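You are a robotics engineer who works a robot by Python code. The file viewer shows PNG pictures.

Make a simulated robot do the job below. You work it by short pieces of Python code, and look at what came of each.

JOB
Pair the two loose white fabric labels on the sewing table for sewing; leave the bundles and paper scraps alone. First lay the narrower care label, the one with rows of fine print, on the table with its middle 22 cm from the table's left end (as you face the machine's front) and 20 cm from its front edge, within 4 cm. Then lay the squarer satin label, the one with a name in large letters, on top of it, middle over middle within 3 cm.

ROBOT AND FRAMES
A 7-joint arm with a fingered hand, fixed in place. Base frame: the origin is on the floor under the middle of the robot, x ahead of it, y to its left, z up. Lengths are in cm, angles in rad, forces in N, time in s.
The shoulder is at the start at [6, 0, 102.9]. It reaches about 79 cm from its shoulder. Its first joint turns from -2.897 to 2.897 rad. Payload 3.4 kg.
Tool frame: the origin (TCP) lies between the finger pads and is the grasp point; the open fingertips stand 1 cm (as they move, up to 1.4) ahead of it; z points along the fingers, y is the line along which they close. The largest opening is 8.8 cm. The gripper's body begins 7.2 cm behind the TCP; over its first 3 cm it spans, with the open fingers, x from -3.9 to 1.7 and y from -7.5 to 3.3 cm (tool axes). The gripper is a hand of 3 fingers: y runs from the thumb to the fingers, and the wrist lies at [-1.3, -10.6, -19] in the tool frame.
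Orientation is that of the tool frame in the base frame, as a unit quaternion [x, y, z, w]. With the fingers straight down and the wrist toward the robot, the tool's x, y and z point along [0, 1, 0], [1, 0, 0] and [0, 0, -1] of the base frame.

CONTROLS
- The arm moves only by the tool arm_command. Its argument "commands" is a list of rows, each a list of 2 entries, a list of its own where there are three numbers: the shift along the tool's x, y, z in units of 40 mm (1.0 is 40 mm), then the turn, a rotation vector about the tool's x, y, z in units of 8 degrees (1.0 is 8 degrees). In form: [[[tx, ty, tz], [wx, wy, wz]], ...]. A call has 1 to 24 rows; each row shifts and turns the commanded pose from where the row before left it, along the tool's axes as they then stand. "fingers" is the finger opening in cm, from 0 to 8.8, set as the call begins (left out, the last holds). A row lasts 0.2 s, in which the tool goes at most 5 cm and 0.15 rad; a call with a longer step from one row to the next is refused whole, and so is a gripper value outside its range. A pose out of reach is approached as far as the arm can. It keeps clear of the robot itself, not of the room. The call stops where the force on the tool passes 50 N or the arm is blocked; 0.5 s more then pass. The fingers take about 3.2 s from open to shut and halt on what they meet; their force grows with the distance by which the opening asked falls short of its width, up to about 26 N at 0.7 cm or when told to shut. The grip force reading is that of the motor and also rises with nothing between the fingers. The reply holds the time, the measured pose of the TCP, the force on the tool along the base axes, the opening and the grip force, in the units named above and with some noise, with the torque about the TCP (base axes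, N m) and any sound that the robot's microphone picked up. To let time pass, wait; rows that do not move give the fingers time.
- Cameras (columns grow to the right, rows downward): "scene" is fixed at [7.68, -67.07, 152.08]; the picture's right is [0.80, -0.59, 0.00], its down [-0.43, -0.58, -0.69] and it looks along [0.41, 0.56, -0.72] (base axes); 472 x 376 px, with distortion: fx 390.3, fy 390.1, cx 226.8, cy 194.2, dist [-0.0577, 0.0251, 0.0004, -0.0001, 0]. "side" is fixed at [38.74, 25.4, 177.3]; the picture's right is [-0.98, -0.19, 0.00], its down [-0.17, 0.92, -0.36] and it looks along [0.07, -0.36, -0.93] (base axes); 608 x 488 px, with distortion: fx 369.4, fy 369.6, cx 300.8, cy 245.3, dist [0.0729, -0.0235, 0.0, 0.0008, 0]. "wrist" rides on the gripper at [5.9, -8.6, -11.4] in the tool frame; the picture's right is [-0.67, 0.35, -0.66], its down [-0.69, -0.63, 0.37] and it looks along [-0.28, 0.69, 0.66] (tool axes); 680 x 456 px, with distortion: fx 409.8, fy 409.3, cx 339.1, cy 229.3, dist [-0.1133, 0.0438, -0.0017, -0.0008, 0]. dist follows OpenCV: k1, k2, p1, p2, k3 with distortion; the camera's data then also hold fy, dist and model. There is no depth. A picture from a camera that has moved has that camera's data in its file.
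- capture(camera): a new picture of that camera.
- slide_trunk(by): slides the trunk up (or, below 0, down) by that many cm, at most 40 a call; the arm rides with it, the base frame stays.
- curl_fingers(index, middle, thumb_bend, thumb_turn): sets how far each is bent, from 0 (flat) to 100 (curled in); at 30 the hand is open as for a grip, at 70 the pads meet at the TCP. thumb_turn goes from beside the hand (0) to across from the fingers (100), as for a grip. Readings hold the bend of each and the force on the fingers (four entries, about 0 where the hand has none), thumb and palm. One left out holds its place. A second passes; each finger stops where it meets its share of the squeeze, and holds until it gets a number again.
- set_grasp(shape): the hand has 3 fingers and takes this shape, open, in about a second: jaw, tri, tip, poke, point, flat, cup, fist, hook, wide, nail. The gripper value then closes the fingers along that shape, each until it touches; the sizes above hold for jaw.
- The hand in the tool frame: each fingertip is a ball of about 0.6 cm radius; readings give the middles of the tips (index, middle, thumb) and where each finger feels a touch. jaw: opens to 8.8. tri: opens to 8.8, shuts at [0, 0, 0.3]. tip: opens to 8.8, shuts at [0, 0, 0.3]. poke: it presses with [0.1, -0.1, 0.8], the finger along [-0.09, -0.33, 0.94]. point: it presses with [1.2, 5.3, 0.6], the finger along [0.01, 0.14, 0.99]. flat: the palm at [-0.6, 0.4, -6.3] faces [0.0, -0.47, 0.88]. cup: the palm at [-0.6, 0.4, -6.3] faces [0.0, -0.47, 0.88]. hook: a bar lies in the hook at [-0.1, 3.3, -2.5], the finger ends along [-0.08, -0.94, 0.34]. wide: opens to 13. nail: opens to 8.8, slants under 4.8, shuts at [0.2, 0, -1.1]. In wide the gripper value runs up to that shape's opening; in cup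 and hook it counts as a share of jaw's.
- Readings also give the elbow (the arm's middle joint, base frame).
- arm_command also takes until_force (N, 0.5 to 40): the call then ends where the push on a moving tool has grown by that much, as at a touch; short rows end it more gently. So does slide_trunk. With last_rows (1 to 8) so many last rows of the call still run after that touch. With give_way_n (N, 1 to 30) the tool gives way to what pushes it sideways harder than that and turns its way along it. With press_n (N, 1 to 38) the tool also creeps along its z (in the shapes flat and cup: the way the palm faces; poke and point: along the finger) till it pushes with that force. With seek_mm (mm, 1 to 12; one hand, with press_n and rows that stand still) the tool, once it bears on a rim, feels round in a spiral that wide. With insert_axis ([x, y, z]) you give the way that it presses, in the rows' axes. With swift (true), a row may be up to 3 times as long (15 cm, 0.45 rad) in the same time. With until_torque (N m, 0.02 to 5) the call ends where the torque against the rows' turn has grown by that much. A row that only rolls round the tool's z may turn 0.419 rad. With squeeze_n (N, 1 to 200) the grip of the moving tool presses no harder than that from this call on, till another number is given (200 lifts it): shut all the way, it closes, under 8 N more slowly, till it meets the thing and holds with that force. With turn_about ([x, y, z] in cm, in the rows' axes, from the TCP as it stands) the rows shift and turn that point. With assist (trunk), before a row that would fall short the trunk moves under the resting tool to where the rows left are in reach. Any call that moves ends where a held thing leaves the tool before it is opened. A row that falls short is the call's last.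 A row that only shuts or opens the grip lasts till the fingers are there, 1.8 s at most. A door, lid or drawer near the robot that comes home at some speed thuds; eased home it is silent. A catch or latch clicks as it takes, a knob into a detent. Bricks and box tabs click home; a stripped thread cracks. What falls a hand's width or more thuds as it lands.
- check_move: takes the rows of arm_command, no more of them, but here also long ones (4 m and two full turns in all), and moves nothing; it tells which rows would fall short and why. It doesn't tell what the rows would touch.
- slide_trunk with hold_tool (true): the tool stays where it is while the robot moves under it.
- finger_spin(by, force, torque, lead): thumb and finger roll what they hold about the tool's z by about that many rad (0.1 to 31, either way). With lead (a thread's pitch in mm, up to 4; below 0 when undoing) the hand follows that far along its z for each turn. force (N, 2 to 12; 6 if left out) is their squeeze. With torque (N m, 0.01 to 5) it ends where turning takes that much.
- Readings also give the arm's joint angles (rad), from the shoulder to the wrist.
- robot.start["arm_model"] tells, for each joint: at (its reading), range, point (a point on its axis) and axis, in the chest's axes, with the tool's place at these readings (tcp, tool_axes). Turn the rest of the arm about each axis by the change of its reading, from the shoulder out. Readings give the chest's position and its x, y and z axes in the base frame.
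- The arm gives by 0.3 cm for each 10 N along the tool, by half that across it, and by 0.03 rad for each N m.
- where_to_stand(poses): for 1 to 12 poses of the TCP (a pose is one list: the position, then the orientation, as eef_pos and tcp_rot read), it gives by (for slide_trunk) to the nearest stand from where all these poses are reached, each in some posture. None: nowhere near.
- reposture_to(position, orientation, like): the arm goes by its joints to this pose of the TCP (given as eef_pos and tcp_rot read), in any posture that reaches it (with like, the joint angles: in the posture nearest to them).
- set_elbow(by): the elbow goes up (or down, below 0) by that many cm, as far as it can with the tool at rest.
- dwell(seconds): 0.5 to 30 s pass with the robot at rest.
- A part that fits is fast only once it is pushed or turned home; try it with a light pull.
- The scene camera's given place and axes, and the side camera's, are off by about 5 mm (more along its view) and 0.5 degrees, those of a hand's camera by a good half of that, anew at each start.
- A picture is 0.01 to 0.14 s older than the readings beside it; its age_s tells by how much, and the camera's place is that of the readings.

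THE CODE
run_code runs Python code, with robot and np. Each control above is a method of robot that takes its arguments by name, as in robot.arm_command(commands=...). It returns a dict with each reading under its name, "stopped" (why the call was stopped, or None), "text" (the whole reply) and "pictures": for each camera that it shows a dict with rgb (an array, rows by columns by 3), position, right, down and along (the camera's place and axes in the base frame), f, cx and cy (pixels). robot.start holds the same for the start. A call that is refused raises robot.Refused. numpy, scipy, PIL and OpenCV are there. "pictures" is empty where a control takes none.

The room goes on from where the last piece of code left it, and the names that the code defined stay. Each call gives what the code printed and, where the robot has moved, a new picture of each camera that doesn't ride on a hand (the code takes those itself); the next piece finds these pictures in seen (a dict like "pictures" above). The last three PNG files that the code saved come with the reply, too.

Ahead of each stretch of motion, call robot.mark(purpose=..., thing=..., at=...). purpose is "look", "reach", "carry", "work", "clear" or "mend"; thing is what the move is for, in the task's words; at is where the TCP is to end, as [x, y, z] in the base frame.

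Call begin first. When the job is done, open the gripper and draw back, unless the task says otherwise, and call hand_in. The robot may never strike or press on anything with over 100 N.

Request:
begin()

```text
The code runs in /workdir/runs/start0.
time_s: 0.0
eef_pos: [27.54, -25.87, 97.93]
tcp_rot: [0.708, 0.706, 0.0, 0.0]
force: [0.4, 0.9, -0.4]
ft_torque: [-0.01, -0.03, -0.04]
gripper_width: 8.75
grip_force: 0.1
shape: jaw
bend: [30.0, 30.0, 30.0, 97.0]
finger forces: [0.1, 0.1, 0.0, 0.1, 0.0, 0.1]
fingertips: [[0.55, 4.93, 0.14], [-0.9, 5.08, 0.31], [-0.03, -4.98, 0.05]]
joint angles: [0.948, -0.115, -0.229, 2.194, 0.73, 0.927, -1.59]
elbow: [5.6, -0.7, 129.26]
trunk travel left (down, up): [-50.2, 8.8]
chest position: [-0.08, -0.03, 102.82]
chest axes: [[1.0, -0.0002, 0.0007], [0.0002, 1.0, -0.0002], [-0.0007, 0.0002, 1.0]]
at 0 s; pictures: scene, side
```

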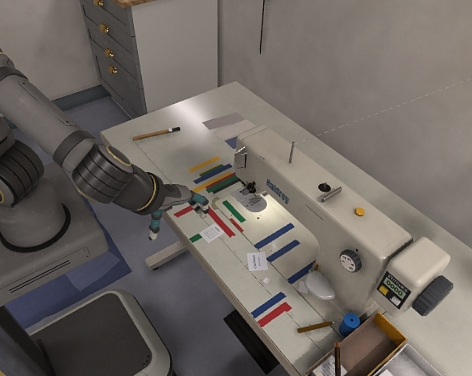

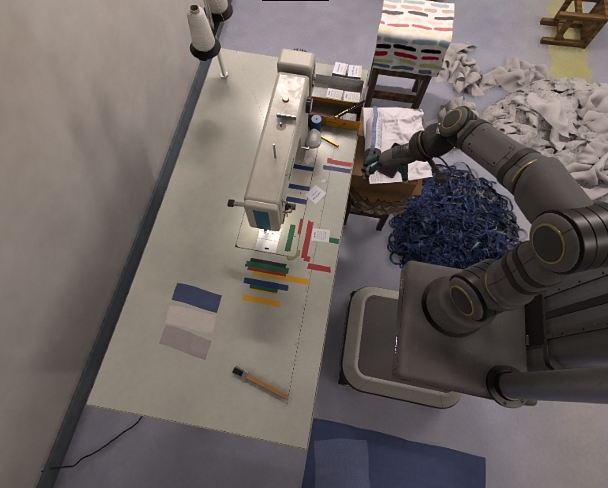

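```python
from PIL import Image
import cv2
st=robot.start
print(st.keys())
print(st['arm_model'])
for k,p in st['pictures'].items():
    print(k,{a:b for a,b in p.items() if a!='rgb'})
def crop(p,box,s,name):
    im=Image.fromarray(p['rgb']).crop(box)
    im=im.resize((im.width*s,im.height*s),Image.BICUBIC); im.save(name)
crop(st['pictures']['scene'],(150,170,320,320),6,'a.png')
crop(st['pictures']['side'],(250,150,380,290),7,'b.png')
w=robot.capture(camera='wrist')
print({a:b for a,b in w['pictures']['wrist'].items() if a!='rgb'})
crop(w['pictures']['wrist'],(0,0,680,456),2,'c.png')
```

```text
dict_keys(['stopped', 'text', 'time_s', 'eef_pos', 'tcp_rot', 'force', 'ft_torque', 'gripper_width', 'grip_force', 'shape', 'bend', 'finger forces', 'fingertips', 'joint angles', 'elbow', 'trunk travel left (down, up)', 'chest position', 'chest axes', 'pictures', 'arm_model'])
{'at': [0.94702, -0.11449, -0.22846, 2.19353, 0.73007, 0.92625, -1.5893], 'range': [[-2.86234, 2.86234], [-1.46608, 2.05949], [-2.56563, 2.56563], [0.03491, 2.56563], [-2.86234, 2.86234], [-2.00713, 2.00713], [-3.00197, 3.00197]], 'point': [[6.07, -0.02, -15.32], [6.08, -0.02, 0.03], [5.56, 0.7, 7.79], [5.66, -0.75, 26.28], [9.7, -10.28, 24.4], [17.06, -27.16, 14.06], [21.26, -27.17, 8.46]], 'axis': [[-0.0007, 0.0002, -1.0], [0.8117, 0.5841, -0.0005], [-0.066, 0.0925, 0.9935], [0.9221, 0.3862, 0.0253], [0.3482, -0.7995, -0.4894], [0.7996, -0.0191, 0.6002], [0.6003, -0.0004, -0.7998]], 'slides': [False, False, False, False, False, False, False], 'tcp': [27.62, -25.9, -4.94], 'tool_axes': [[0.0008, 1.0, 0.0001], [1.0, -0.0008, -0.0019], [-0.0019, 0.0001, -1.0]]}
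scene {'position': array([  7.68, -67.07, 152.08]), 'right': array([ 0.8049, -0.5934,  0.    ]), 'down': array([-0.4275, -0.5799, -0.6936]), 'along': array([ 0.4115,  0.5583, -0.7204]), 'f': 390.3, 'cx': 226.8, 'cy': 194.2, 'fy': 390.1, 'dist': array([-0.0577,  0.0251,  0.0004, -0.0001,  0.    ]), 'model': 'radial', 'age_s': 0.1}
wrist {'position': array([ 18.89, -19.87, 109.33]), 'right': array([ 0.3492, -0.6694,  0.6557]), 'down': array([-0.6295, -0.6859, -0.365 ]), 'along': array([ 0.6941, -0.2853, -0.661 ]), 'f': 409.8, 'cx': 339.1, 'cy': 229.3, 'fy': 409.3, 'dist': array([-0.1133,  0.0438, -0.0017, -0.0008,  0.    ]), 'model': 'radial', 'age_s': 0.085}
side {'position': array([ 38.74,  25.4 , 177.3 ]), 'right': array([-0.9827, -0.1851,  0.    ]), 'down': array([-0.1725,  0.9163, -0.3615]), 'along': array([ 0.0669, -0.3553, -0.9324]), 'f': 369.4, 'cx': 300.8, 'cy': 245.3, 'fy': 369.6, 'dist': array([ 0.0729, -0.0235,  0.    ,  0.0008,  0.    ]), 'model': 'radial', 'age_s': 0.08}
{'position': array([ 18.89, -19.87, 109.33]), 'right': array([ 0.3492, -0.6694,  0.6557]), 'down': array([-0.6295, -0.6859, -0.365 ]), 'along': array([ 0.6941, -0.2853, -0.661 ]), 'f': 409.8, 'cx': 339.1, 'cy': 229.3, 'fy': 409.3, 'dist': array([-0.1133,  0.0438, -0.0017, -0.0008,  0.    ]), 'model': 'radial', 'age_s': 0.085}
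at 0 s; pictures: a.png, b.png, c.png
```

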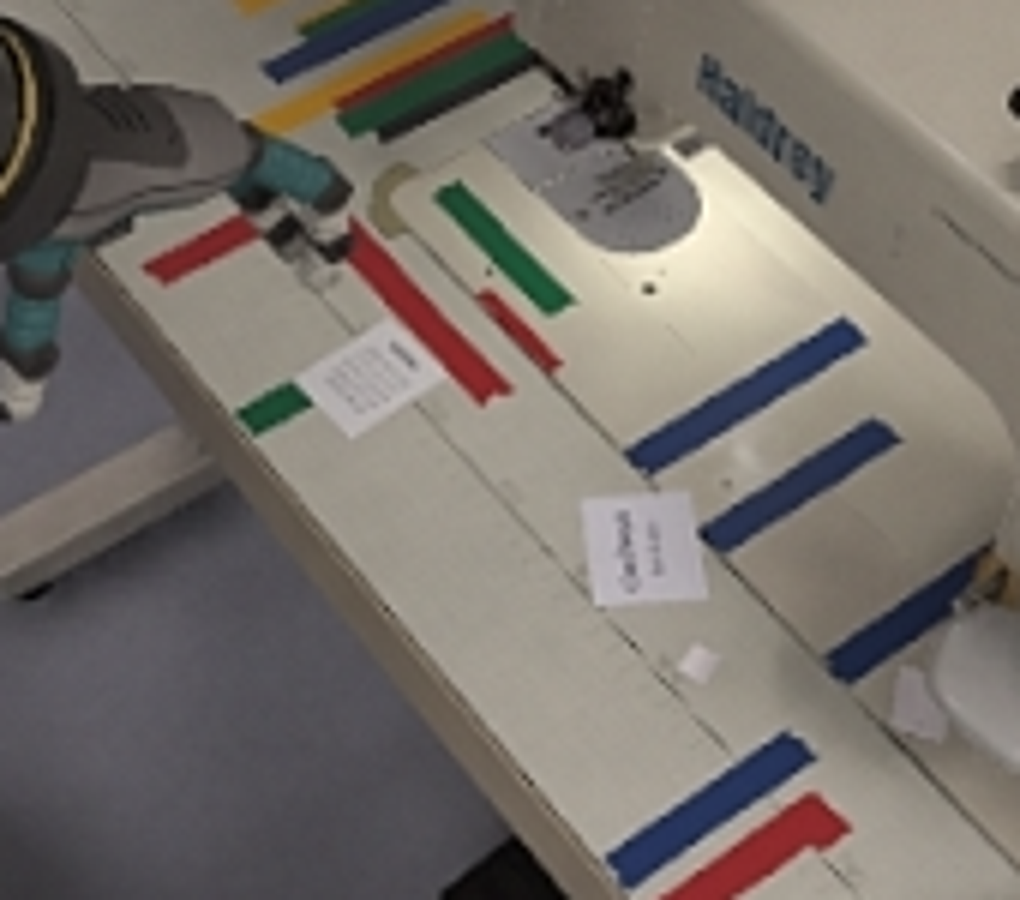

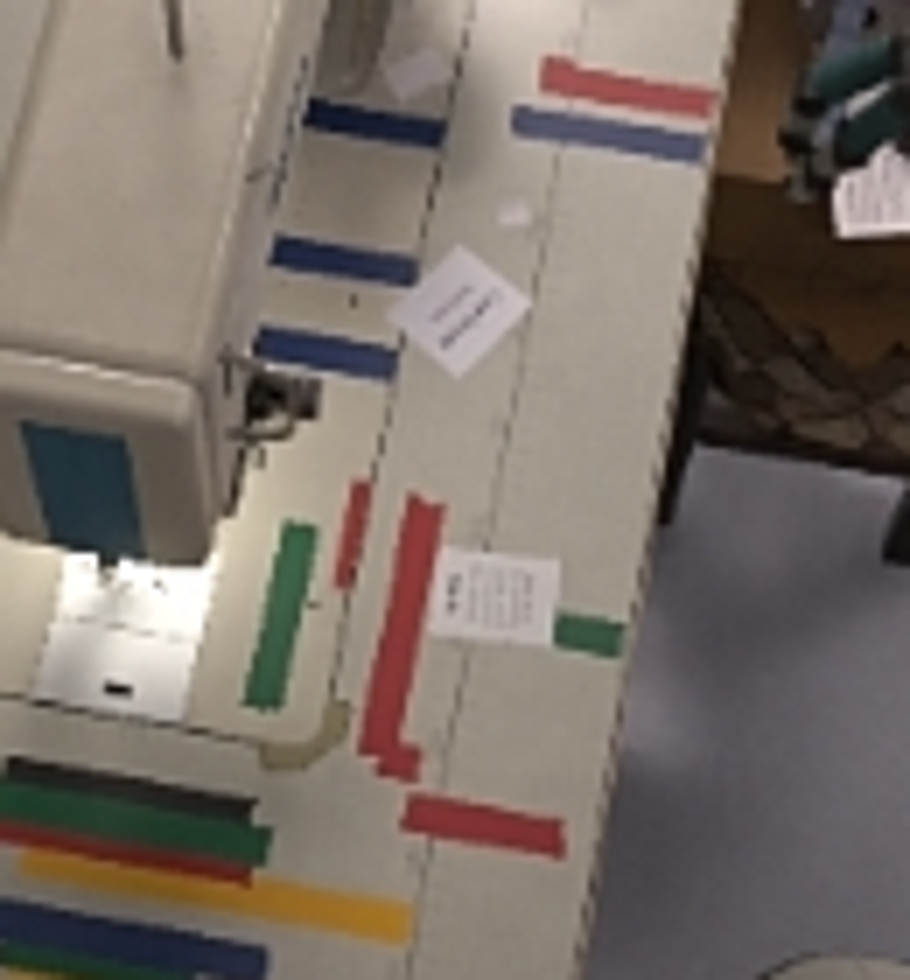

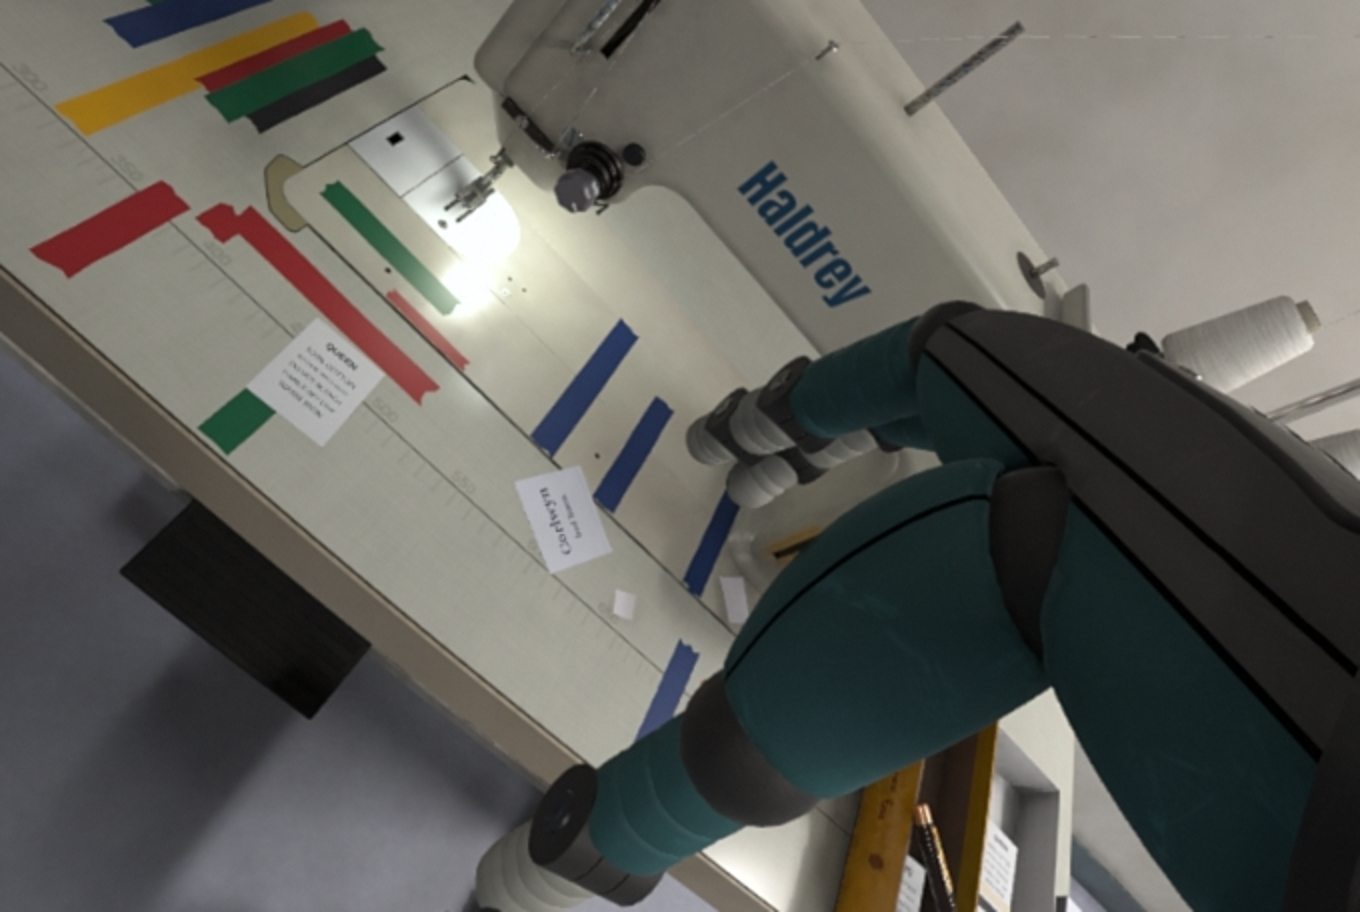

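```python
from scipy.spatial.transform import Rotation as R
P0=dict(st['pictures']); P0['wrist']=w['pictures']['wrist']
def K(p): return np.array([[p['f'],0,p['cx']],[0,p.get('fy',p['f']),p['cy']],[0,0,1]])
def ray(p,uv):
    n=cv2.undistortPointsIter(np.array([[uv]],float),K(p),np.array(p['dist'],float),None,None,(3,100,1e-9))[0,0]
    d=n[0]*np.array(p['right'])+n[1]*np.array(p['down'])+np.array(p['along'])
    return np.array(p['position'],float),d/np.linalg.norm(d)
def onz(p,uv,z):
    o,d=ray(p,uv); return o+d*(z-o[2])/d[2]
def tri(l):
    A=np.zeros((3,3));b=np.zeros(3);rs=[ray(p,uv) for p,uv in l]
    for o,d in rs:
        M=np.eye(3)-np.outer(d,d);A+=M;b+=M@o
    x=np.linalg.solve(A,b)
    return x,[round(float(np.linalg.norm(np.cross(x-o,d))),2) for o,d in rs]
def proj(p,X):
    X=np.atleast_2d(X).astype(float)-p['position']
    C=X@np.array([p['right'],p['down'],p['along']]).T
    return cv2.projectPoints(C,np.zeros(3),np.zeros(3),K(p),np.array(p['dist'],float))[0][:,0]
def un(X,Y,x0,y0,s): return (x0+(X+.5)/s-.5,y0+(Y+.5)/s-.5)
sc=lambda X,Y:(P0['scene'],un(X,Y,150,170,6))
sd=lambda X,Y:(P0['side'],un(X,Y,250,150,7))
wr=lambda X,Y:(P0['wrist'],un(X,Y,0,0,2))
care=[[sc(392,318),sd(432,638),wr(318,317)],[sc(447,378),sd(440,546),wr(384,376)],[sc(351,437),sd(560,558),wr(322,446)],[sc(295,378),sd(553,648),wr(247,384)]]
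sat=[[sc(582,497),sd(459,379),wr(515,482)],[sc(690,491),sd(386,313),wr(579,466)],[sc(708,597),sd(459,245),wr(612,552)],[sc(595,607),sd(532,307),wr(552,573)]]
np.set_printoptions(precision=2,suppress=True)
for L in (care,sat):
    for c in L: print(tri(c), tri(c[:2])[0], tri(c[1:])[0])
    print()
crop(P0['side'],(70,230,370,470),4,'a.png')
crop(P0['scene'],(80,60,280,240),6,'b.png')
crop(P0['side'],(170,0,400,200),5,'c.png')
```

```text
(array([ 42.86, -14.81,  76.5 ]), [0.31, 0.38, 0.08]) [ 42.89 -14.83  76.57] [ 43.09 -14.91  76.29]
(array([ 43.03, -18.83,  76.56]), [0.52, 0.66, 0.15]) [ 43.06 -18.88  76.67] [ 43.43 -19.02  76.2 ]
(array([ 37.96, -19.16,  76.81]), [0.44, 0.62, 0.19]) [ 38.02 -19.2   76.95] [ 38.29 -19.34  76.39]
(array([ 37.76, -15.2 ,  76.69]), [0.32, 0.44, 0.13]) [ 37.8  -15.23  76.77] [ 37.97 -15.29  76.47]

(array([ 43.68, -26.83,  76.67]), [0.47, 0.56, 0.1]) [ 43.7  -26.83  76.76] [ 44.11 -27.13  76.16]
(array([ 47.3 , -29.18,  76.81]), [0.55, 0.7, 0.18]) [ 47.3  -29.25  76.97] [ 47.81 -29.52  76.34]
(array([ 44.74, -33.3 ,  76.64]), [0.55, 0.67, 0.14]) [ 44.77 -33.31  76.79] [ 45.3  -33.81  75.93]
(array([ 41.11, -31.01,  76.56]), [0.57, 0.57, 0.02]) [ 41.11 -31.    76.56] [ 41.6  -31.4   75.99]
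at 0 s; pictures: a.png, b.png, c.png
```

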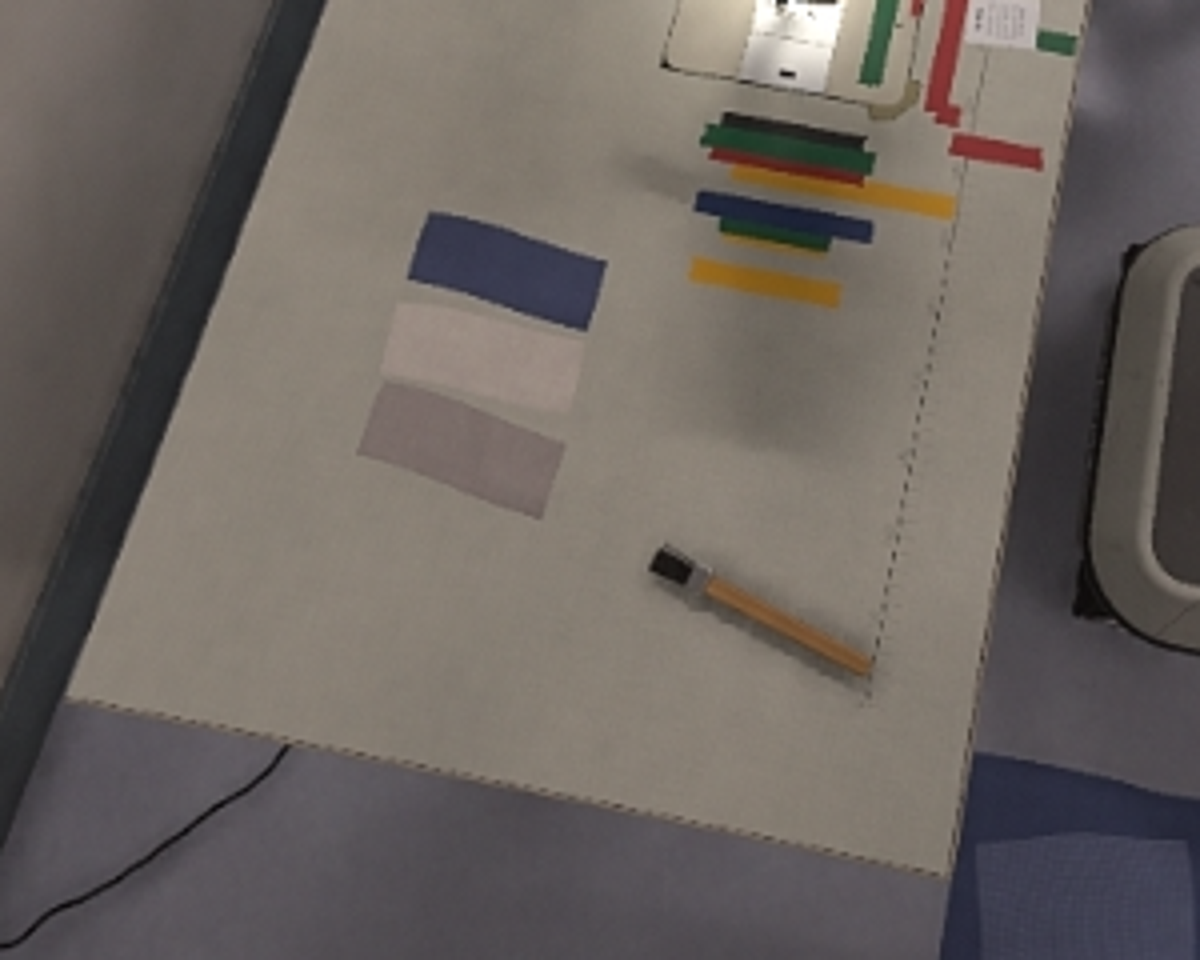

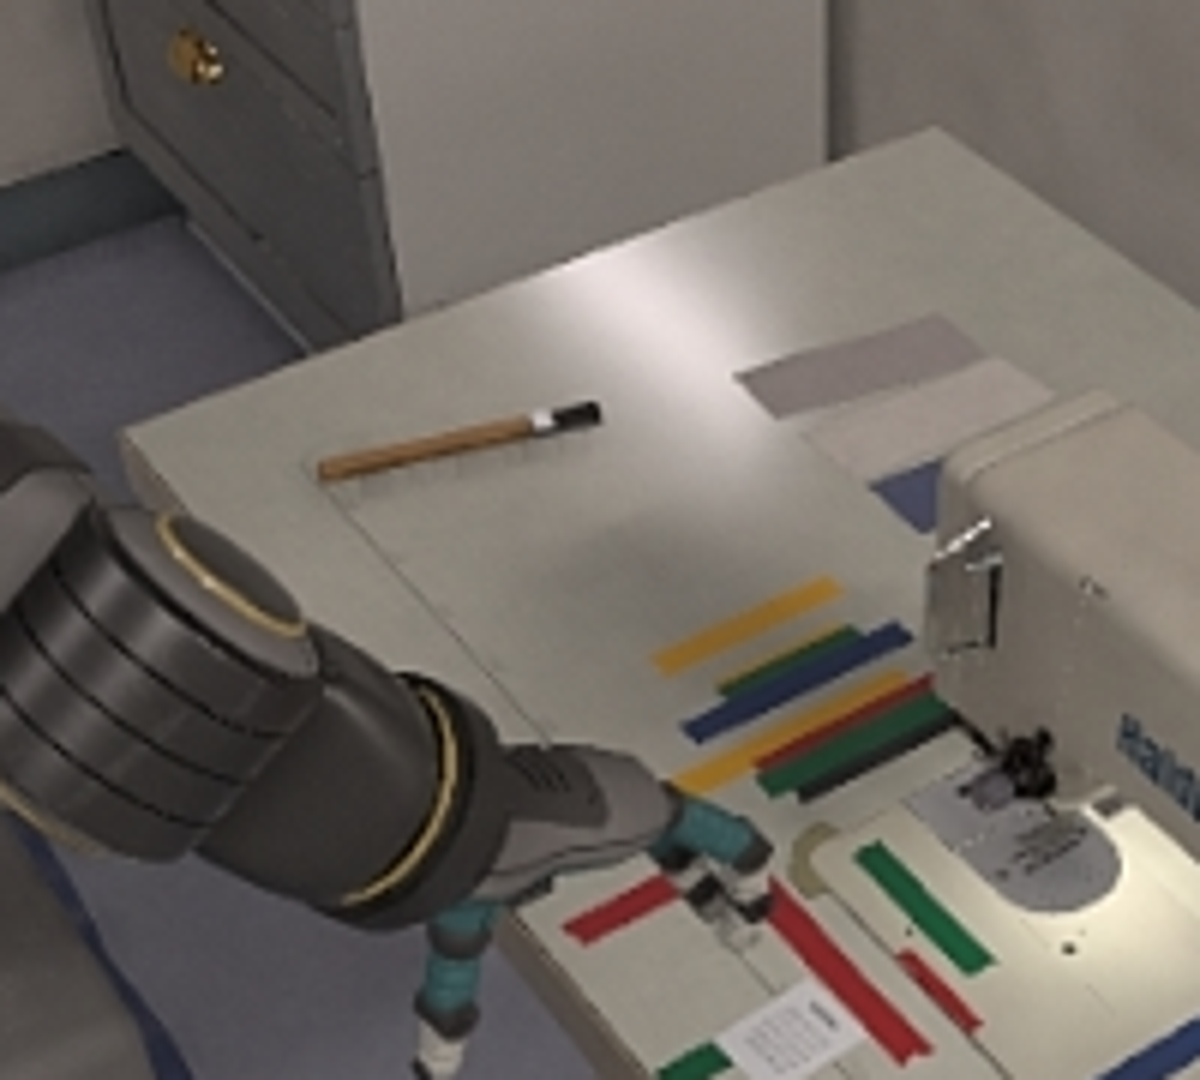

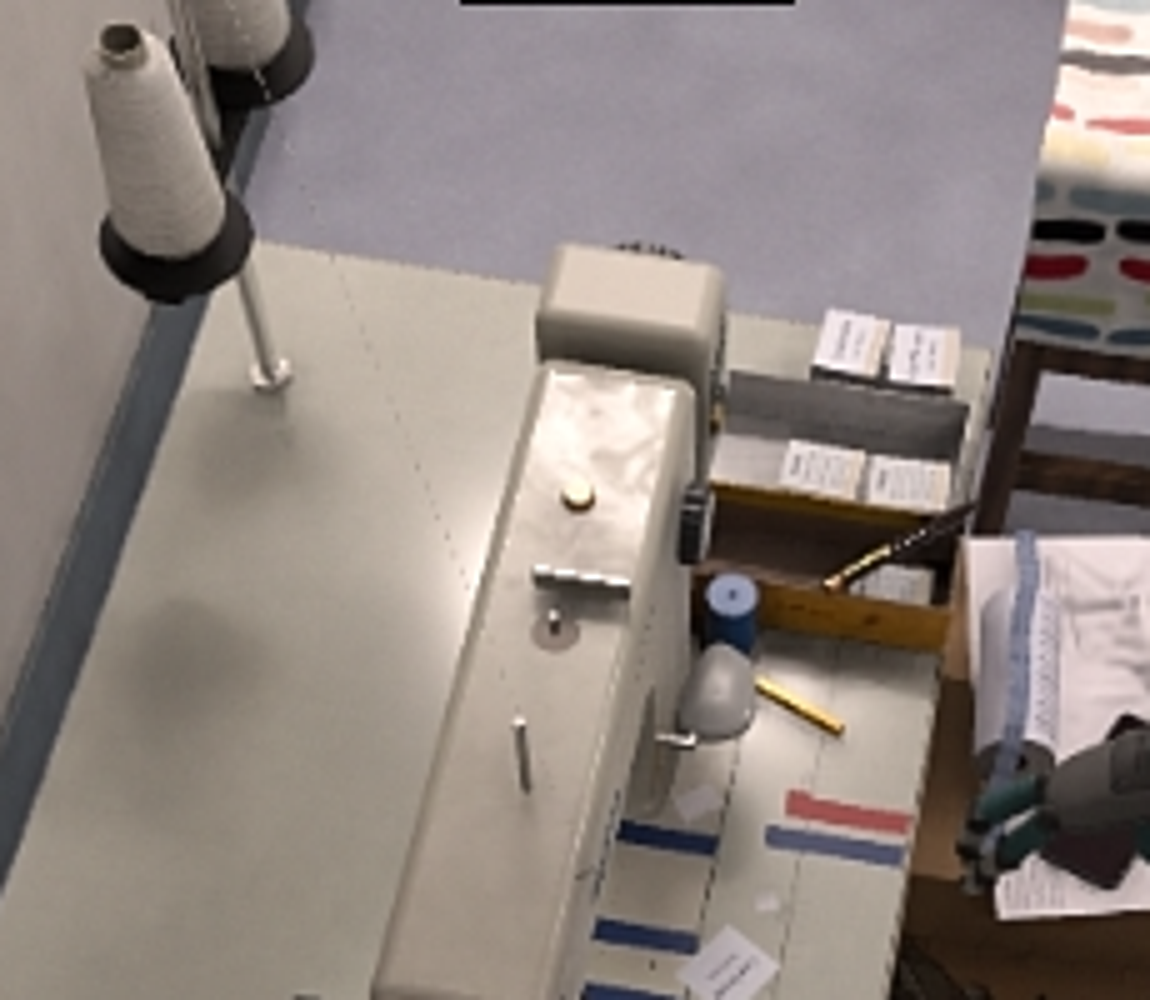

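```python
sc2=lambda X,Y:(P0['scene'],un(X,Y,80,60,6))
sd2=lambda X,Y:(P0['side'],un(X,Y,70,230,4))
sd3=lambda X,Y:(P0['side'],un(X,Y,170,0,5))
FL=[sc2(124,432),sd2(948,877)];BL=[sc2(936,124),sd2(66,698)]
print(tri(FL),tri(BL))
for z in (76,76.5):
    print(z)
    for a in FL+BL+[sd3(992,350),sd2(1088,10),sd(738,5),wr(0,268),wr(590,768),sc(622,890),sc(95,250)]: print(onz(*a,z))
print('tension knob',tri([wr(577,189),sd(315,400),sc(600,105)]))
print('lamp',tri([(P0['scene'],(319,285)),sd3(718,695)]))
print('brush',tri([sc2(320,470),sd2(871,668)]),tri([sc2(600,411),sd2(655,558)]))
print('pin top',tri([wr(1020,25),sd3(519,720)]),tri([wr(912,110),sd3(527,790)]))
for n,uv in [(300,(15,90)),(350,(110,182)),(400,(200,268)),(500,(368,422)),(550,(447,497))]: print(n,onz(*wr(*uv),76.4))
```

```text
(array([34.86, 37.68, 76.7 ]), [0.21, 0.21]) (array([89.58, 37.82, 76.33]), [0.41, 0.41])
76
[34.92 38.74 76.  ]
[35.03 37.71 76.  ]
[89.43 38.22 76.  ]
[90.18 37.72 76.  ]
[ 35.02 -82.96  76.  ]
[ 34.84 -19.59  76.  ]
[ 34.85 -48.92  76.  ]
[34.6 -6.1 76. ]
[ 34.67 -38.01  76.  ]
[ 34.35 -40.17  76.  ]
[34.64 -3.59 76.  ]
76.5
[34.74 38.05 76.5 ]
[35.05 37.65 76.5 ]
[88.89 37.53 76.5 ]
[89.92 37.66 76.5 ]
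[ 35.04 -82.43  76.5 ]
[ 34.86 -19.36  76.5 ]
[ 34.87 -48.56  76.5 ]
[34.37 -6.3  76.5 ]
[ 34.43 -37.74  76.5 ]
[ 34.17 -40.35  76.5 ]
[34.46 -4.01 76.5 ]
tension knob (array([ 49.08, -19.05,  88.13]), [0.51, 0.28, 0.62])
lamp (array([ 47.69, -45.22,  83.03]), [0.65, 0.65])
brush (array([41.53, 27.54, 77.39]), [0.24, 0.24]) (array([56.28, 23.83, 76.89]), [0.36, 0.36])
pin top (array([ 55.07, -26.11, 104.28]), [0.32, 0.32]) (array([ 55.  , -26.09,  99.  ]), [0.15, 0.15])
300 [40.6  -0.35 76.4 ]
350 [40.47 -5.23 76.4 ]
400 [ 40.41 -10.13  76.4 ]
500 [ 40.5  -19.73  76.4 ]
550 [ 40.4  -24.69  76.4 ]
at 0 s; pictures: none, as the robot has not moved
```

```python
last=w
def Rdown(yaw):  # yaw (deg) of tool y about base z
    return R.from_euler('z',yaw,degrees=True)*R.from_matrix(np.array([[0,1,0],[1,0,0],[0,0,-1]]).T)
def rows_from(poses,p0,r0):
    rows=[];p=np.array(p0,float);r=r0
    for q,s in poses:
        t=r.inv().apply(np.array(q)-p)/4.0
        wv=(r.inv()*s).as_rotvec()/np.radians(8)
        rows.append([t.tolist(),wv.tolist()]);p=np.array(q,float);r=s
    return rows
def path(ctrl,r1,n,cur=None,rspan=(0,1)):
    cur=cur or last
    p0=np.array(cur['eef_pos'],float);r0=R.from_quat(cur['tcp_rot'])
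    C=np.array([p0]+[np.array(c,float) for c in ctrl])
    from scipy.special import comb
    u=np.linspace(0,1,400);m=len(C)-1
    B=sum(comb(m,i)*(u**i*(1-u)**(m-i))[:,None]*C[i] for i in range(m+1))
    L=np.r_[0,np.cumsum(np.linalg.norm(np.diff(B,axis=0),axis=1))]+u*1e-9
    v=np.minimum(1,np.minimum(np.arange(n)+.7,n-np.arange(n)-.3)/max(1,n/4));s=np.cumsum(v)/v.sum()
    dv=(r0.inv()*r1).as_rotvec()
    poses=[(np.array([np.interp(a*L[-1],L,B[:,k]) for k in range(3)]),r0*R.from_rotvec(dv*np.clip((a-rspan[0])/(rspan[1]-rspan[0]),0,1))) for a in s]
    return rows_from(poses,p0,r0),poses
def show(r):
    print(r['text'])
def tips(r):
    return np.array(r['eef_pos'])+R.from_quat(r['tcp_rot']).apply(np.array(r['fingertips']))
rows,poses=path([(39,-18,92),(40.4,-17,80.5)],Rdown(4),12)
print(robot.check_move(commands=rows)['text'])
robot.mark(purpose='reach',thing='care label',at=[40.4,-17,77.8])
last=robot.arm_command(commands=rows,fingers=2.6)
show(last);print(tips(last))
w=robot.capture(camera='wrist');W1=w['pictures']['wrist']
crop(W1,(0,0,680,456),2,'c.png')
```

```text
Traceback (most recent call last):
  File "code4", line 28, in <module>
    rows,poses=path([(39,-18,92),(40.4,-17,80.5)],Rdown(4),12)
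               ~~~~^^^^^^^^^^^^^^^^^^^^^^^^^^^^^^^^^^^^^^^^^^^
  File "code4", line 14, in path
    p0=np.array(cur['eef_pos'],float);r0=R.from_quat(cur['tcp_rot'])
                ~~~^^^^^^^^^^^
KeyError: 'eef_pos'
at 0 s; pictures: none, as the robot has not moved
```

```python
last=st
rows,poses=path([(39,-18,92),(40.4,-17,80.5)],Rdown(4),12)
print(robot.check_move(commands=rows)['text'])
robot.mark(purpose='reach',thing='care label',at=[40.4,-17,77.8])
last=robot.arm_command(commands=rows,fingers=2.6)
show(last);print(tips(last))
w=robot.capture(camera='wrist');W1=w['pictures']['wrist']
crop(W1,(0,0,680,456),2,'c.png')
```

```text
every row is in reach
fingertips at the last pose, as now bent (base frame): [[45.2, -16.1, 80.3], [45.4, -17.5, 80.2], [35.4, -17.4, 80.4]]
time_s: 2.9
eef_pos: [40.32, -17.11, 80.38]
tcp_rot: [0.683, 0.73, -0.001, 0.002]
force: [-0.4, 0.5, -0.3]
ft_torque: [0.0, -0.02, 0.0]
gripper_width: 2.49
grip_force: 0.1
shape: jaw
bend: [58.0, 58.0, 59.0, 100.0]
finger forces: [0.1, 0.0, 0.0, 0.0, 0.1, 0.0]
fingertips: [[0.46, 1.96, 0.41], [-0.94, 1.92, 0.34], [0.02, -1.88, 0.29]]
joint angles: [0.752, 0.403, 0.086, 2.265, 1.637, 0.387, -2.293]
elbow: [15.7, -8.87, 125.26]
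joints allow a turn about the tool's z of: [0.175, -3.316]
trunk travel left (down, up): [-50.2, 8.8]
chest position: [-0.04, -0.04, 102.82]
chest axes: [[1.0, 0.0, 0.0004], [0.0, 1.0, -0.0001], [-0.0004, 0.0001, 1.0]]
[[ 42.25 -16.52  79.97]
 [ 42.3  -17.92  80.05]
 [ 38.44 -17.22  80.09]]
at 3 s; pictures: scene, side, c.png
```

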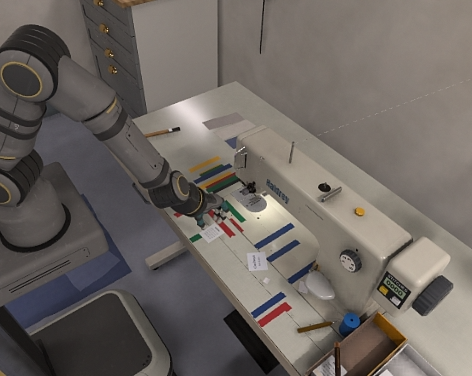

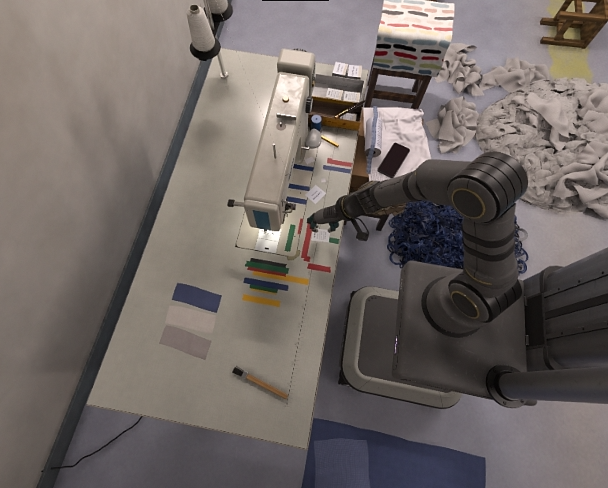

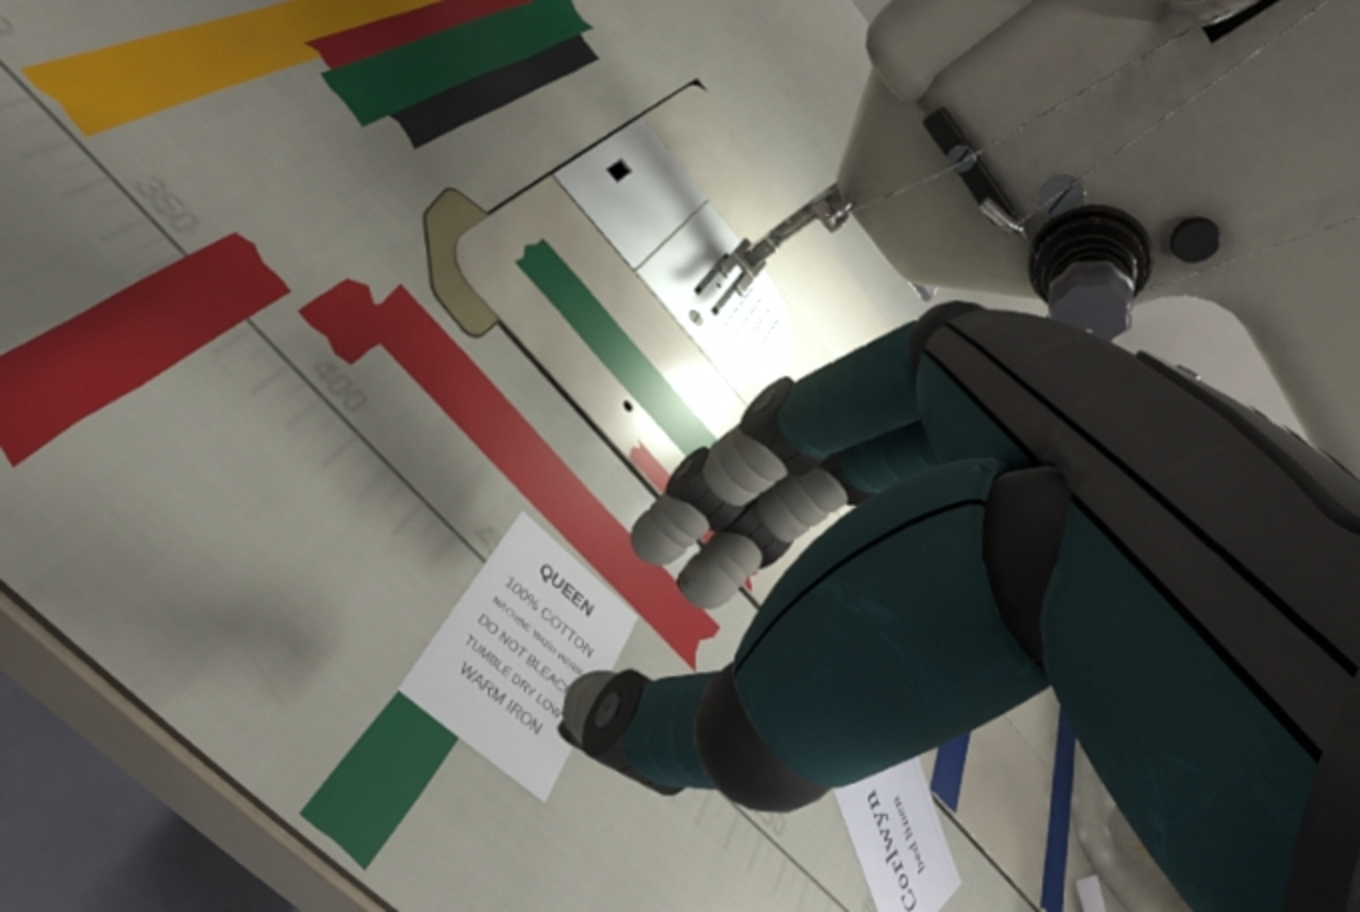

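```python
w1=lambda X,Y:(W1,un(X,Y,0,0,2))
c1=[w1(522,511),w1(638,616),w1(545,802),w1(399,690)]
for a,c in zip(c1,care): print(tri([a,c[2]]),tri([a]+c),onz(*a,76.5),onz(*a,76.2))
print(proj(W1,tips(last))*2)
for z in (76.2,76.5,76.8): print(np.mean([onz(*a,z) for a in c1],0))
```

```text
(array([ 43.02, -14.74,  76.08]), [0.05, 0.05]) (array([ 42.86, -14.77,  76.41]), [0.15, 0.29, 0.42, 0.02]) [ 42.65 -14.65  76.5 ] [ 42.87 -14.71  76.2 ]
(array([ 43.32, -18.74,  75.99]), [0.02, 0.02]) (array([ 43.08, -18.76,  76.42]), [0.2, 0.52, 0.7, 0.08]) [ 42.96 -18.51  76.5 ] [ 43.19 -18.64  76.2 ]
(array([ 38.12, -19.06,  76.15]), [0.03, 0.03]) (array([ 38.  , -19.07,  76.62]), [0.23, 0.42, 0.68, 0.11]) [ 37.94 -18.88  76.5 ] [ 38.07 -19.03  76.2 ]
(array([ 37.73, -15.09,  76.42]), [0.05, 0.05]) (array([ 37.74, -15.15,  76.61]), [0.17, 0.28, 0.49, 0.06]) [ 37.64 -15.05  76.5 ] [ 37.77 -15.12  76.2 ]
[[665.43 534.07]
 [712.65 578.99]
 [606.4  702.55]]
[ 40.48 -16.88  76.2 ]
[ 40.3  -16.77  76.5 ]
[ 40.12 -16.67  76.8 ]
at 3 s; pictures: none, as the robot has not moved
```

```python
def descend(xy,rot,zs,**kw):
    global last
    p0=np.array(last['eef_pos'],float);r0=R.from_quat(last['tcp_rot'])
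    dv=(r0.inv()*rot).as_rotvec()
    poses=[]
    for i,z in enumerate(zs):
        a=min(1,(i+1)/3)
        poses.append((np.r_[p0[:2]+(np.array(xy)-p0[:2])*a,z],r0*R.from_rotvec(dv*a)))
    last=robot.arm_command(commands=rows_from(poses,p0,r0),**kw)
    return last
zs=[79.9,79.4,78.9,78.4,78.05]+list(np.arange(77.85,76.6,-0.12))
descend((40.45,-16.8),Rdown(4),zs,until_force=2)
show(last);print(tips(last))
W2=robot.capture(camera='wrist')['pictures']['wrist']
crop(W2,(170,170,470,430),4,'c.png')
```

```text
time_s: 6.5
eef_pos: [40.46, -16.58, 77.02]
tcp_rot: [0.68, 0.733, -0.002, -0.003]
force: [0.4, 0.1, 0.2]
ft_torque: [0.01, 0.01, 0.04]
gripper_width: 2.51
grip_force: 0.1
shape: jaw
bend: [58.0, 58.0, 59.0, 100.0]
finger forces: [0.0, 0.0, 0.1, 0.0, 0.0, 0.1]
fingertips: [[0.48, 1.88, 0.22], [-0.94, 1.92, 0.34], [0.02, -1.88, 0.29]]
joint angles: [0.733, 0.522, 0.075, 2.244, 1.848, 0.401, -2.525]
elbow: [18.06, -10.5, 123.85]
joints allow a turn about the tool's z of: [0.524, -3.316]
trunk travel left (down, up): [-50.2, 8.8]
chest position: [-0.04, -0.03, 102.82]
chest axes: [[1.0, 0.0, 0.0004], [0.0, 1.0, -0.0002], [-0.0004, 0.0002, 1.0]]
stopped in row 16: the force on the tool changed by as much as was asked; the commanded pose now lies on the row's line, as far along as the tool got
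[[ 42.3  -15.96  76.79]
 [ 42.44 -17.37  76.66]
 [ 38.58 -16.7   76.74]]
at 6 s; pictures: scene, side, c.png
```

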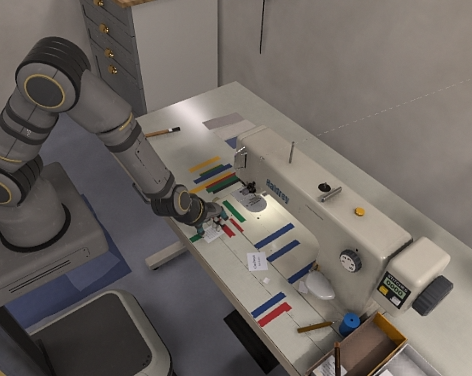

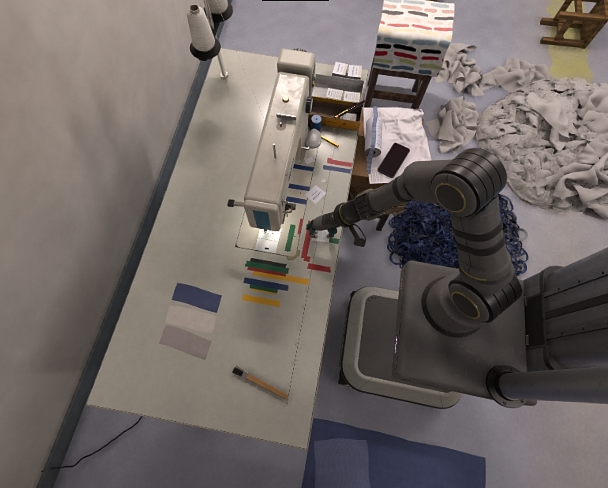

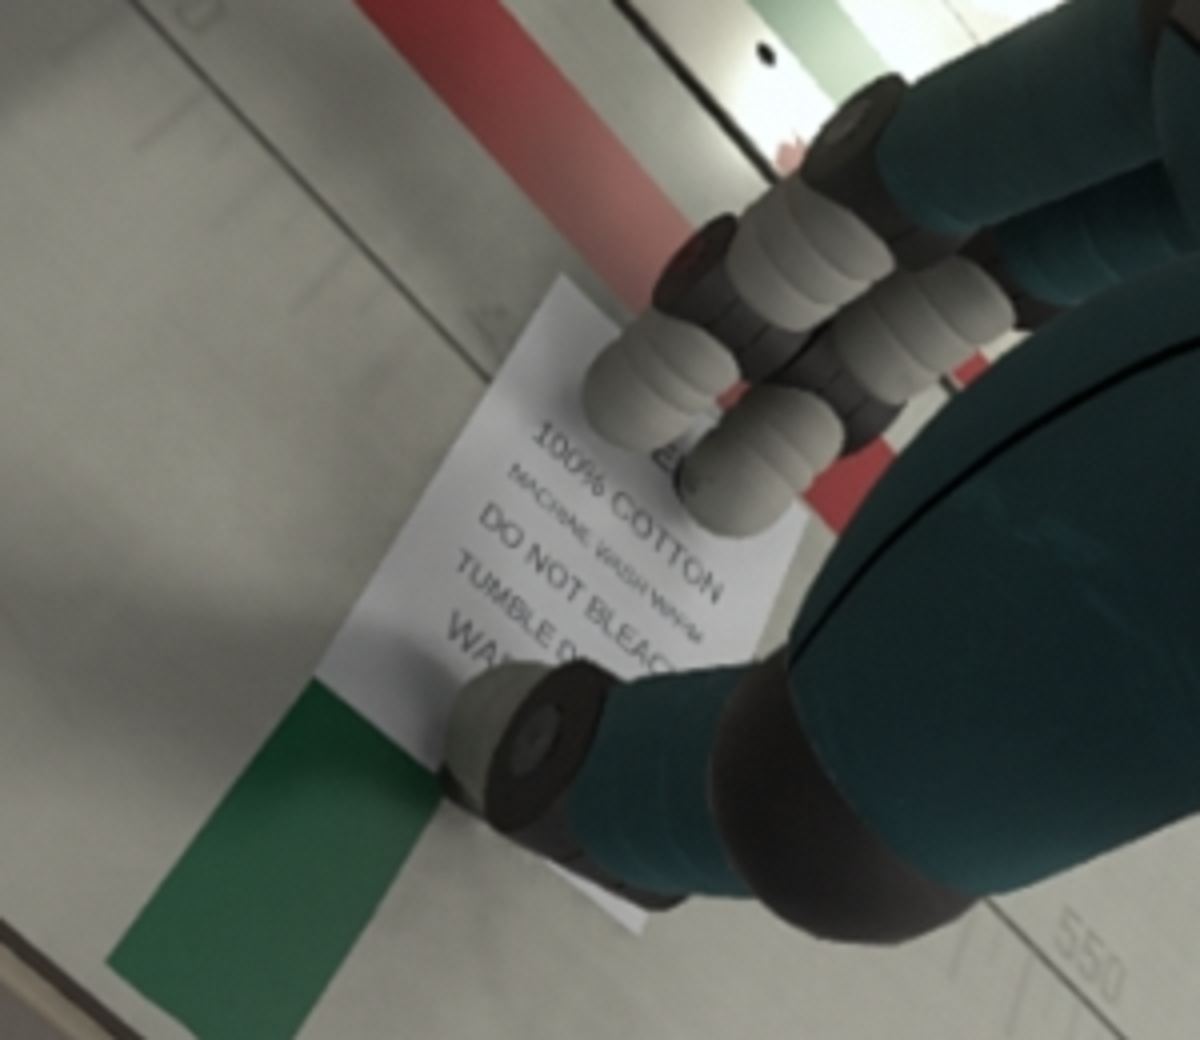

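```python
Z=[[0,0,0],[0,0,0]]
last=robot.arm_command(commands=[Z]*3,press_n=5)
show(last);print(tips(last))
last=robot.arm_command(commands=[Z]*3,press_n=5,fingers=0)
show(last);print(tips(last))
W3=robot.capture(camera='wrist')['pictures']['wrist']
crop(W3,(170,170,470,430),4,'c.png')
```

```text
time_s: 7.4
eef_pos: [40.5, -16.57, 76.99]
tcp_rot: [0.681, 0.733, 0.0, -0.001]
force: [0.2, -0.6, 2.8]
mean force: [0.17, -0.1, 3.32]
ft_torque: [0.0, -0.05, -0.01]
gripper_width: 2.55
grip_force: 0.1
shape: jaw
bend: [58.0, 58.0, 59.0, 100.0]
finger forces: [0.0, 0.0, 0.0, 0.0, 0.0, 0.0]
fingertips: [[0.48, 1.88, 0.22], [-0.94, 1.92, 0.34], [0.02, -1.88, 0.29]]
joint angles: [0.733, 0.525, 0.073, 2.244, 1.861, 0.407, -2.538]
elbow: [18.18, -10.67, 124.01]
joints allow a turn about the tool's z of: [0.524, -3.316]
trunk travel left (down, up): [-50.2, 8.8]
chest position: [-0.06, -0.03, 102.82]
chest axes: [[1.0, 0.0, 0.0006], [0.0, 1.0, -0.0002], [-0.0006, 0.0002, 1.0]]
[[ 42.34 -15.95  76.77]
 [ 42.48 -17.37  76.65]
 [ 38.62 -16.69  76.7 ]]
time_s: 9.7
eef_pos: [40.46, -16.62, 77.03]
tcp_rot: [0.681, 0.733, 0.0, -0.001]
force: [0.9, -0.5, 6.1]
mean force: [-0.61, -0.39, 3.94]
ft_torque: [0.02, 0.05, -0.01]
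gripper_width: 0.01
grip_force: 26.1
shape: jaw
bend: [70.0, 71.0, 70.0, 100.0]
finger forces: [0.0, 0.1, 0.0, 0.0, 0.9, 0.0]
fingertips: [[0.58, 0.28, 0.38], [-0.9, 0.01, 0.36], [0.01, -0.45, 0.31]]
touch: [-, -, [0.29, -0.84, 1.1]]
joint angles: [0.733, 0.524, 0.072, 2.243, 1.855, 0.407, -2.534]
elbow: [17.94, -10.43, 123.38]
joints allow a turn about the tool's z of: [0.524, -3.316]
trunk travel left (down, up): [-50.2, 8.8]
chest position: [-0.08, -0.03, 102.82]
chest axes: [[1.0, 0.0, 0.0008], [0.0, 1.0, -0.0002], [-0.0008, 0.0002, 1.0]]
[[ 40.7  -16.02  76.65]
 [ 40.54 -17.52  76.67]
 [ 40.01 -16.64  76.72]]
at 10 s; pictures: scene, side, c.png
```

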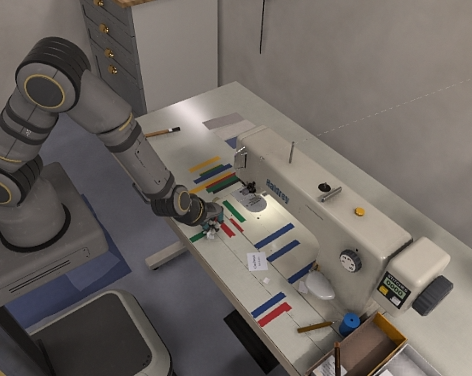

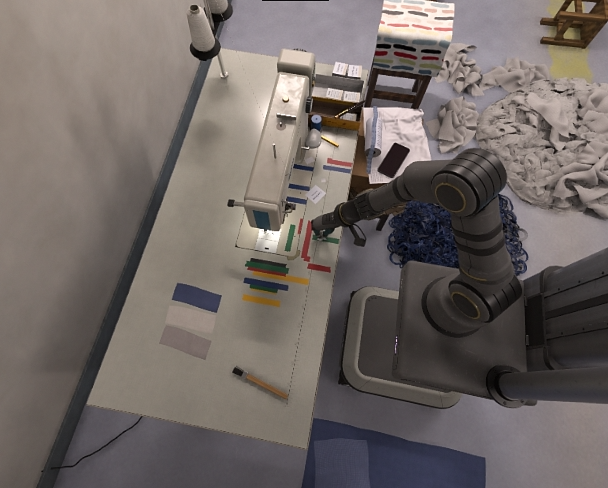

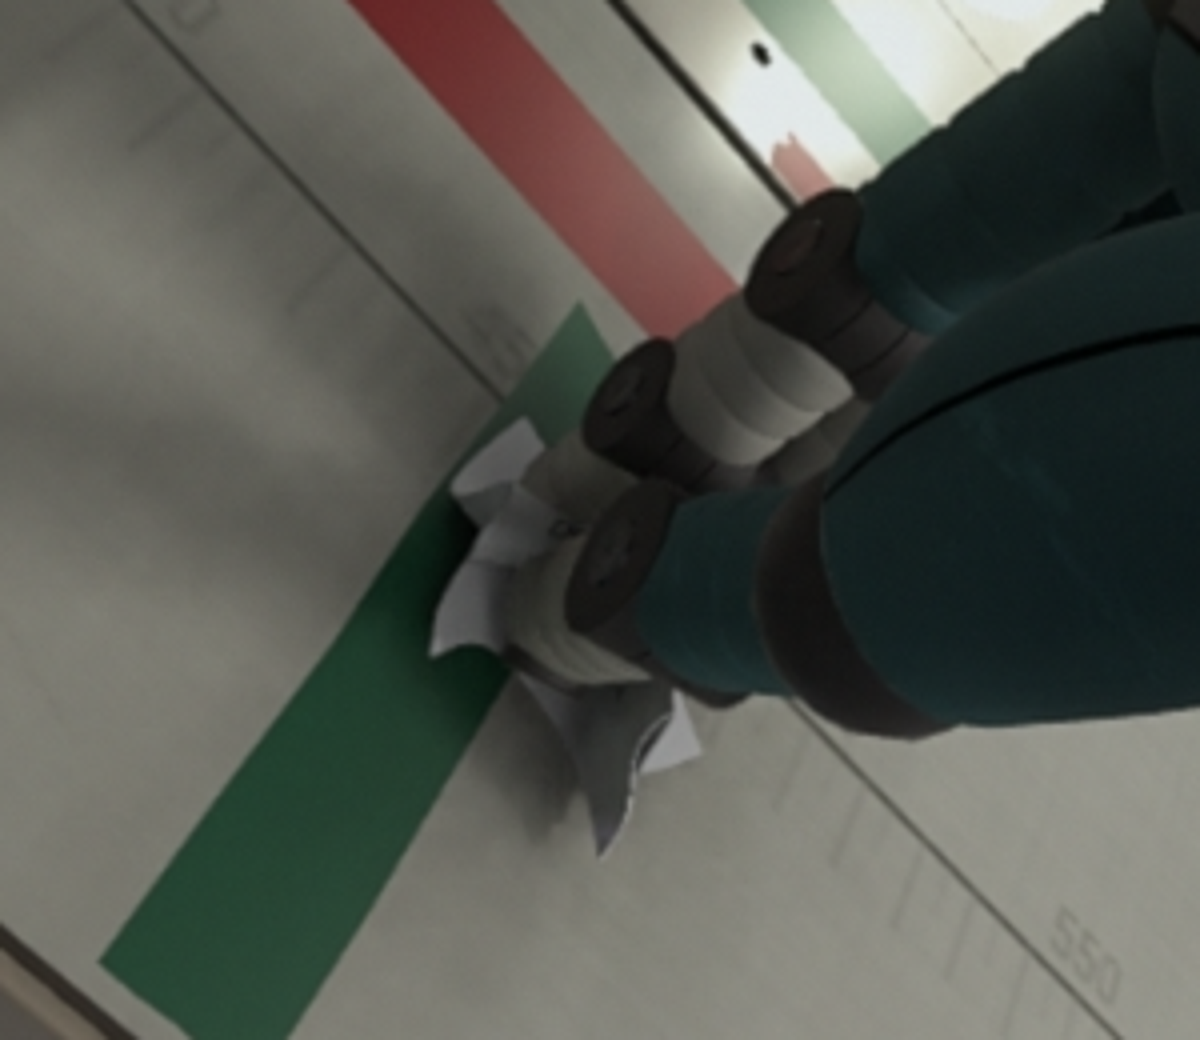

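```python
for yaw in (-15,4,25,45):
    rows,poses=path([(40.4,-16.6,86),(40,0,85),(54.8,15.7,86),(54.8,15.7,79)],Rdown(yaw),18)
    print(yaw,robot.check_move(commands=rows)['text'])
robot.mark(purpose='carry',thing='care label',at=[54.8,15.8,77.2])
rows,poses=path([(40.46,-16.6,80),(40.6,-15,82)],Rdown(4),5)
last=robot.arm_command(commands=rows)
show(last);print(tips(last))
W4=robot.capture(camera='wrist')['pictures']['wrist']
crop(W4,(170,170,470,430),4,'c.png')
```

```text
-15 every row is in reach
fingertips at the last pose, as now bent (base frame): [[55.3, 16.1, 78.6], [54.6, 14.8, 78.7], [54.4, 15.8, 78.6]]
4 every row is in reach
fingertips at the last pose, as now bent (base frame): [[55.1, 16.3, 78.6], [54.9, 14.7, 78.7], [54.3, 15.6, 78.6]]
25 every row is in reach
fingertips at the last pose, as now bent (base frame): [[54.8, 16.3, 78.5], [55.2, 14.8, 78.6], [54.4, 15.4, 78.5]]
45 every row is in reach
fingertips at the last pose, as now bent (base frame): [[54.6, 16.3, 78.6], [55.5, 15.0, 78.6], [54.5, 15.3, 78.6]]
time_s: 11.1
eef_pos: [40.44, -14.86, 81.76]
tcp_rot: [0.681, 0.733, -0.001, -0.001]
force: [-0.5, -0.1, -0.1]
ft_torque: [0.0, 0.01, -0.01]
gripper_width: 0.01
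grip_force: 26.0
shape: jaw
bend: [70.0, 71.0, 70.0, 100.0]
finger forces: [0.0, 0.1, 0.0, 0.0, 0.1, 0.0]
fingertips: [[0.58, 0.28, 0.38], [-0.9, 0.01, 0.36], [0.01, -0.45, 0.31]]
joint angles: [0.71, 0.33, 0.099, 2.311, 1.609, 0.365, -2.213]
elbow: [15.11, -7.24, 126.31]
joints allow a turn about the tool's z of: [0.175, -3.316]
trunk travel left (down, up): [-50.2, 8.8]
chest position: [-0.05, -0.02, 102.82]
chest axes: [[1.0, 0.0, 0.0005], [0.0, 1.0, -0.0003], [-0.0005, 0.0003, 1.0]]
[[ 40.68 -14.26  81.38]
 [ 40.52 -15.76  81.4 ]
 [ 39.99 -14.88  81.45]]
at 11 s; pictures: scene, side, c.png
```

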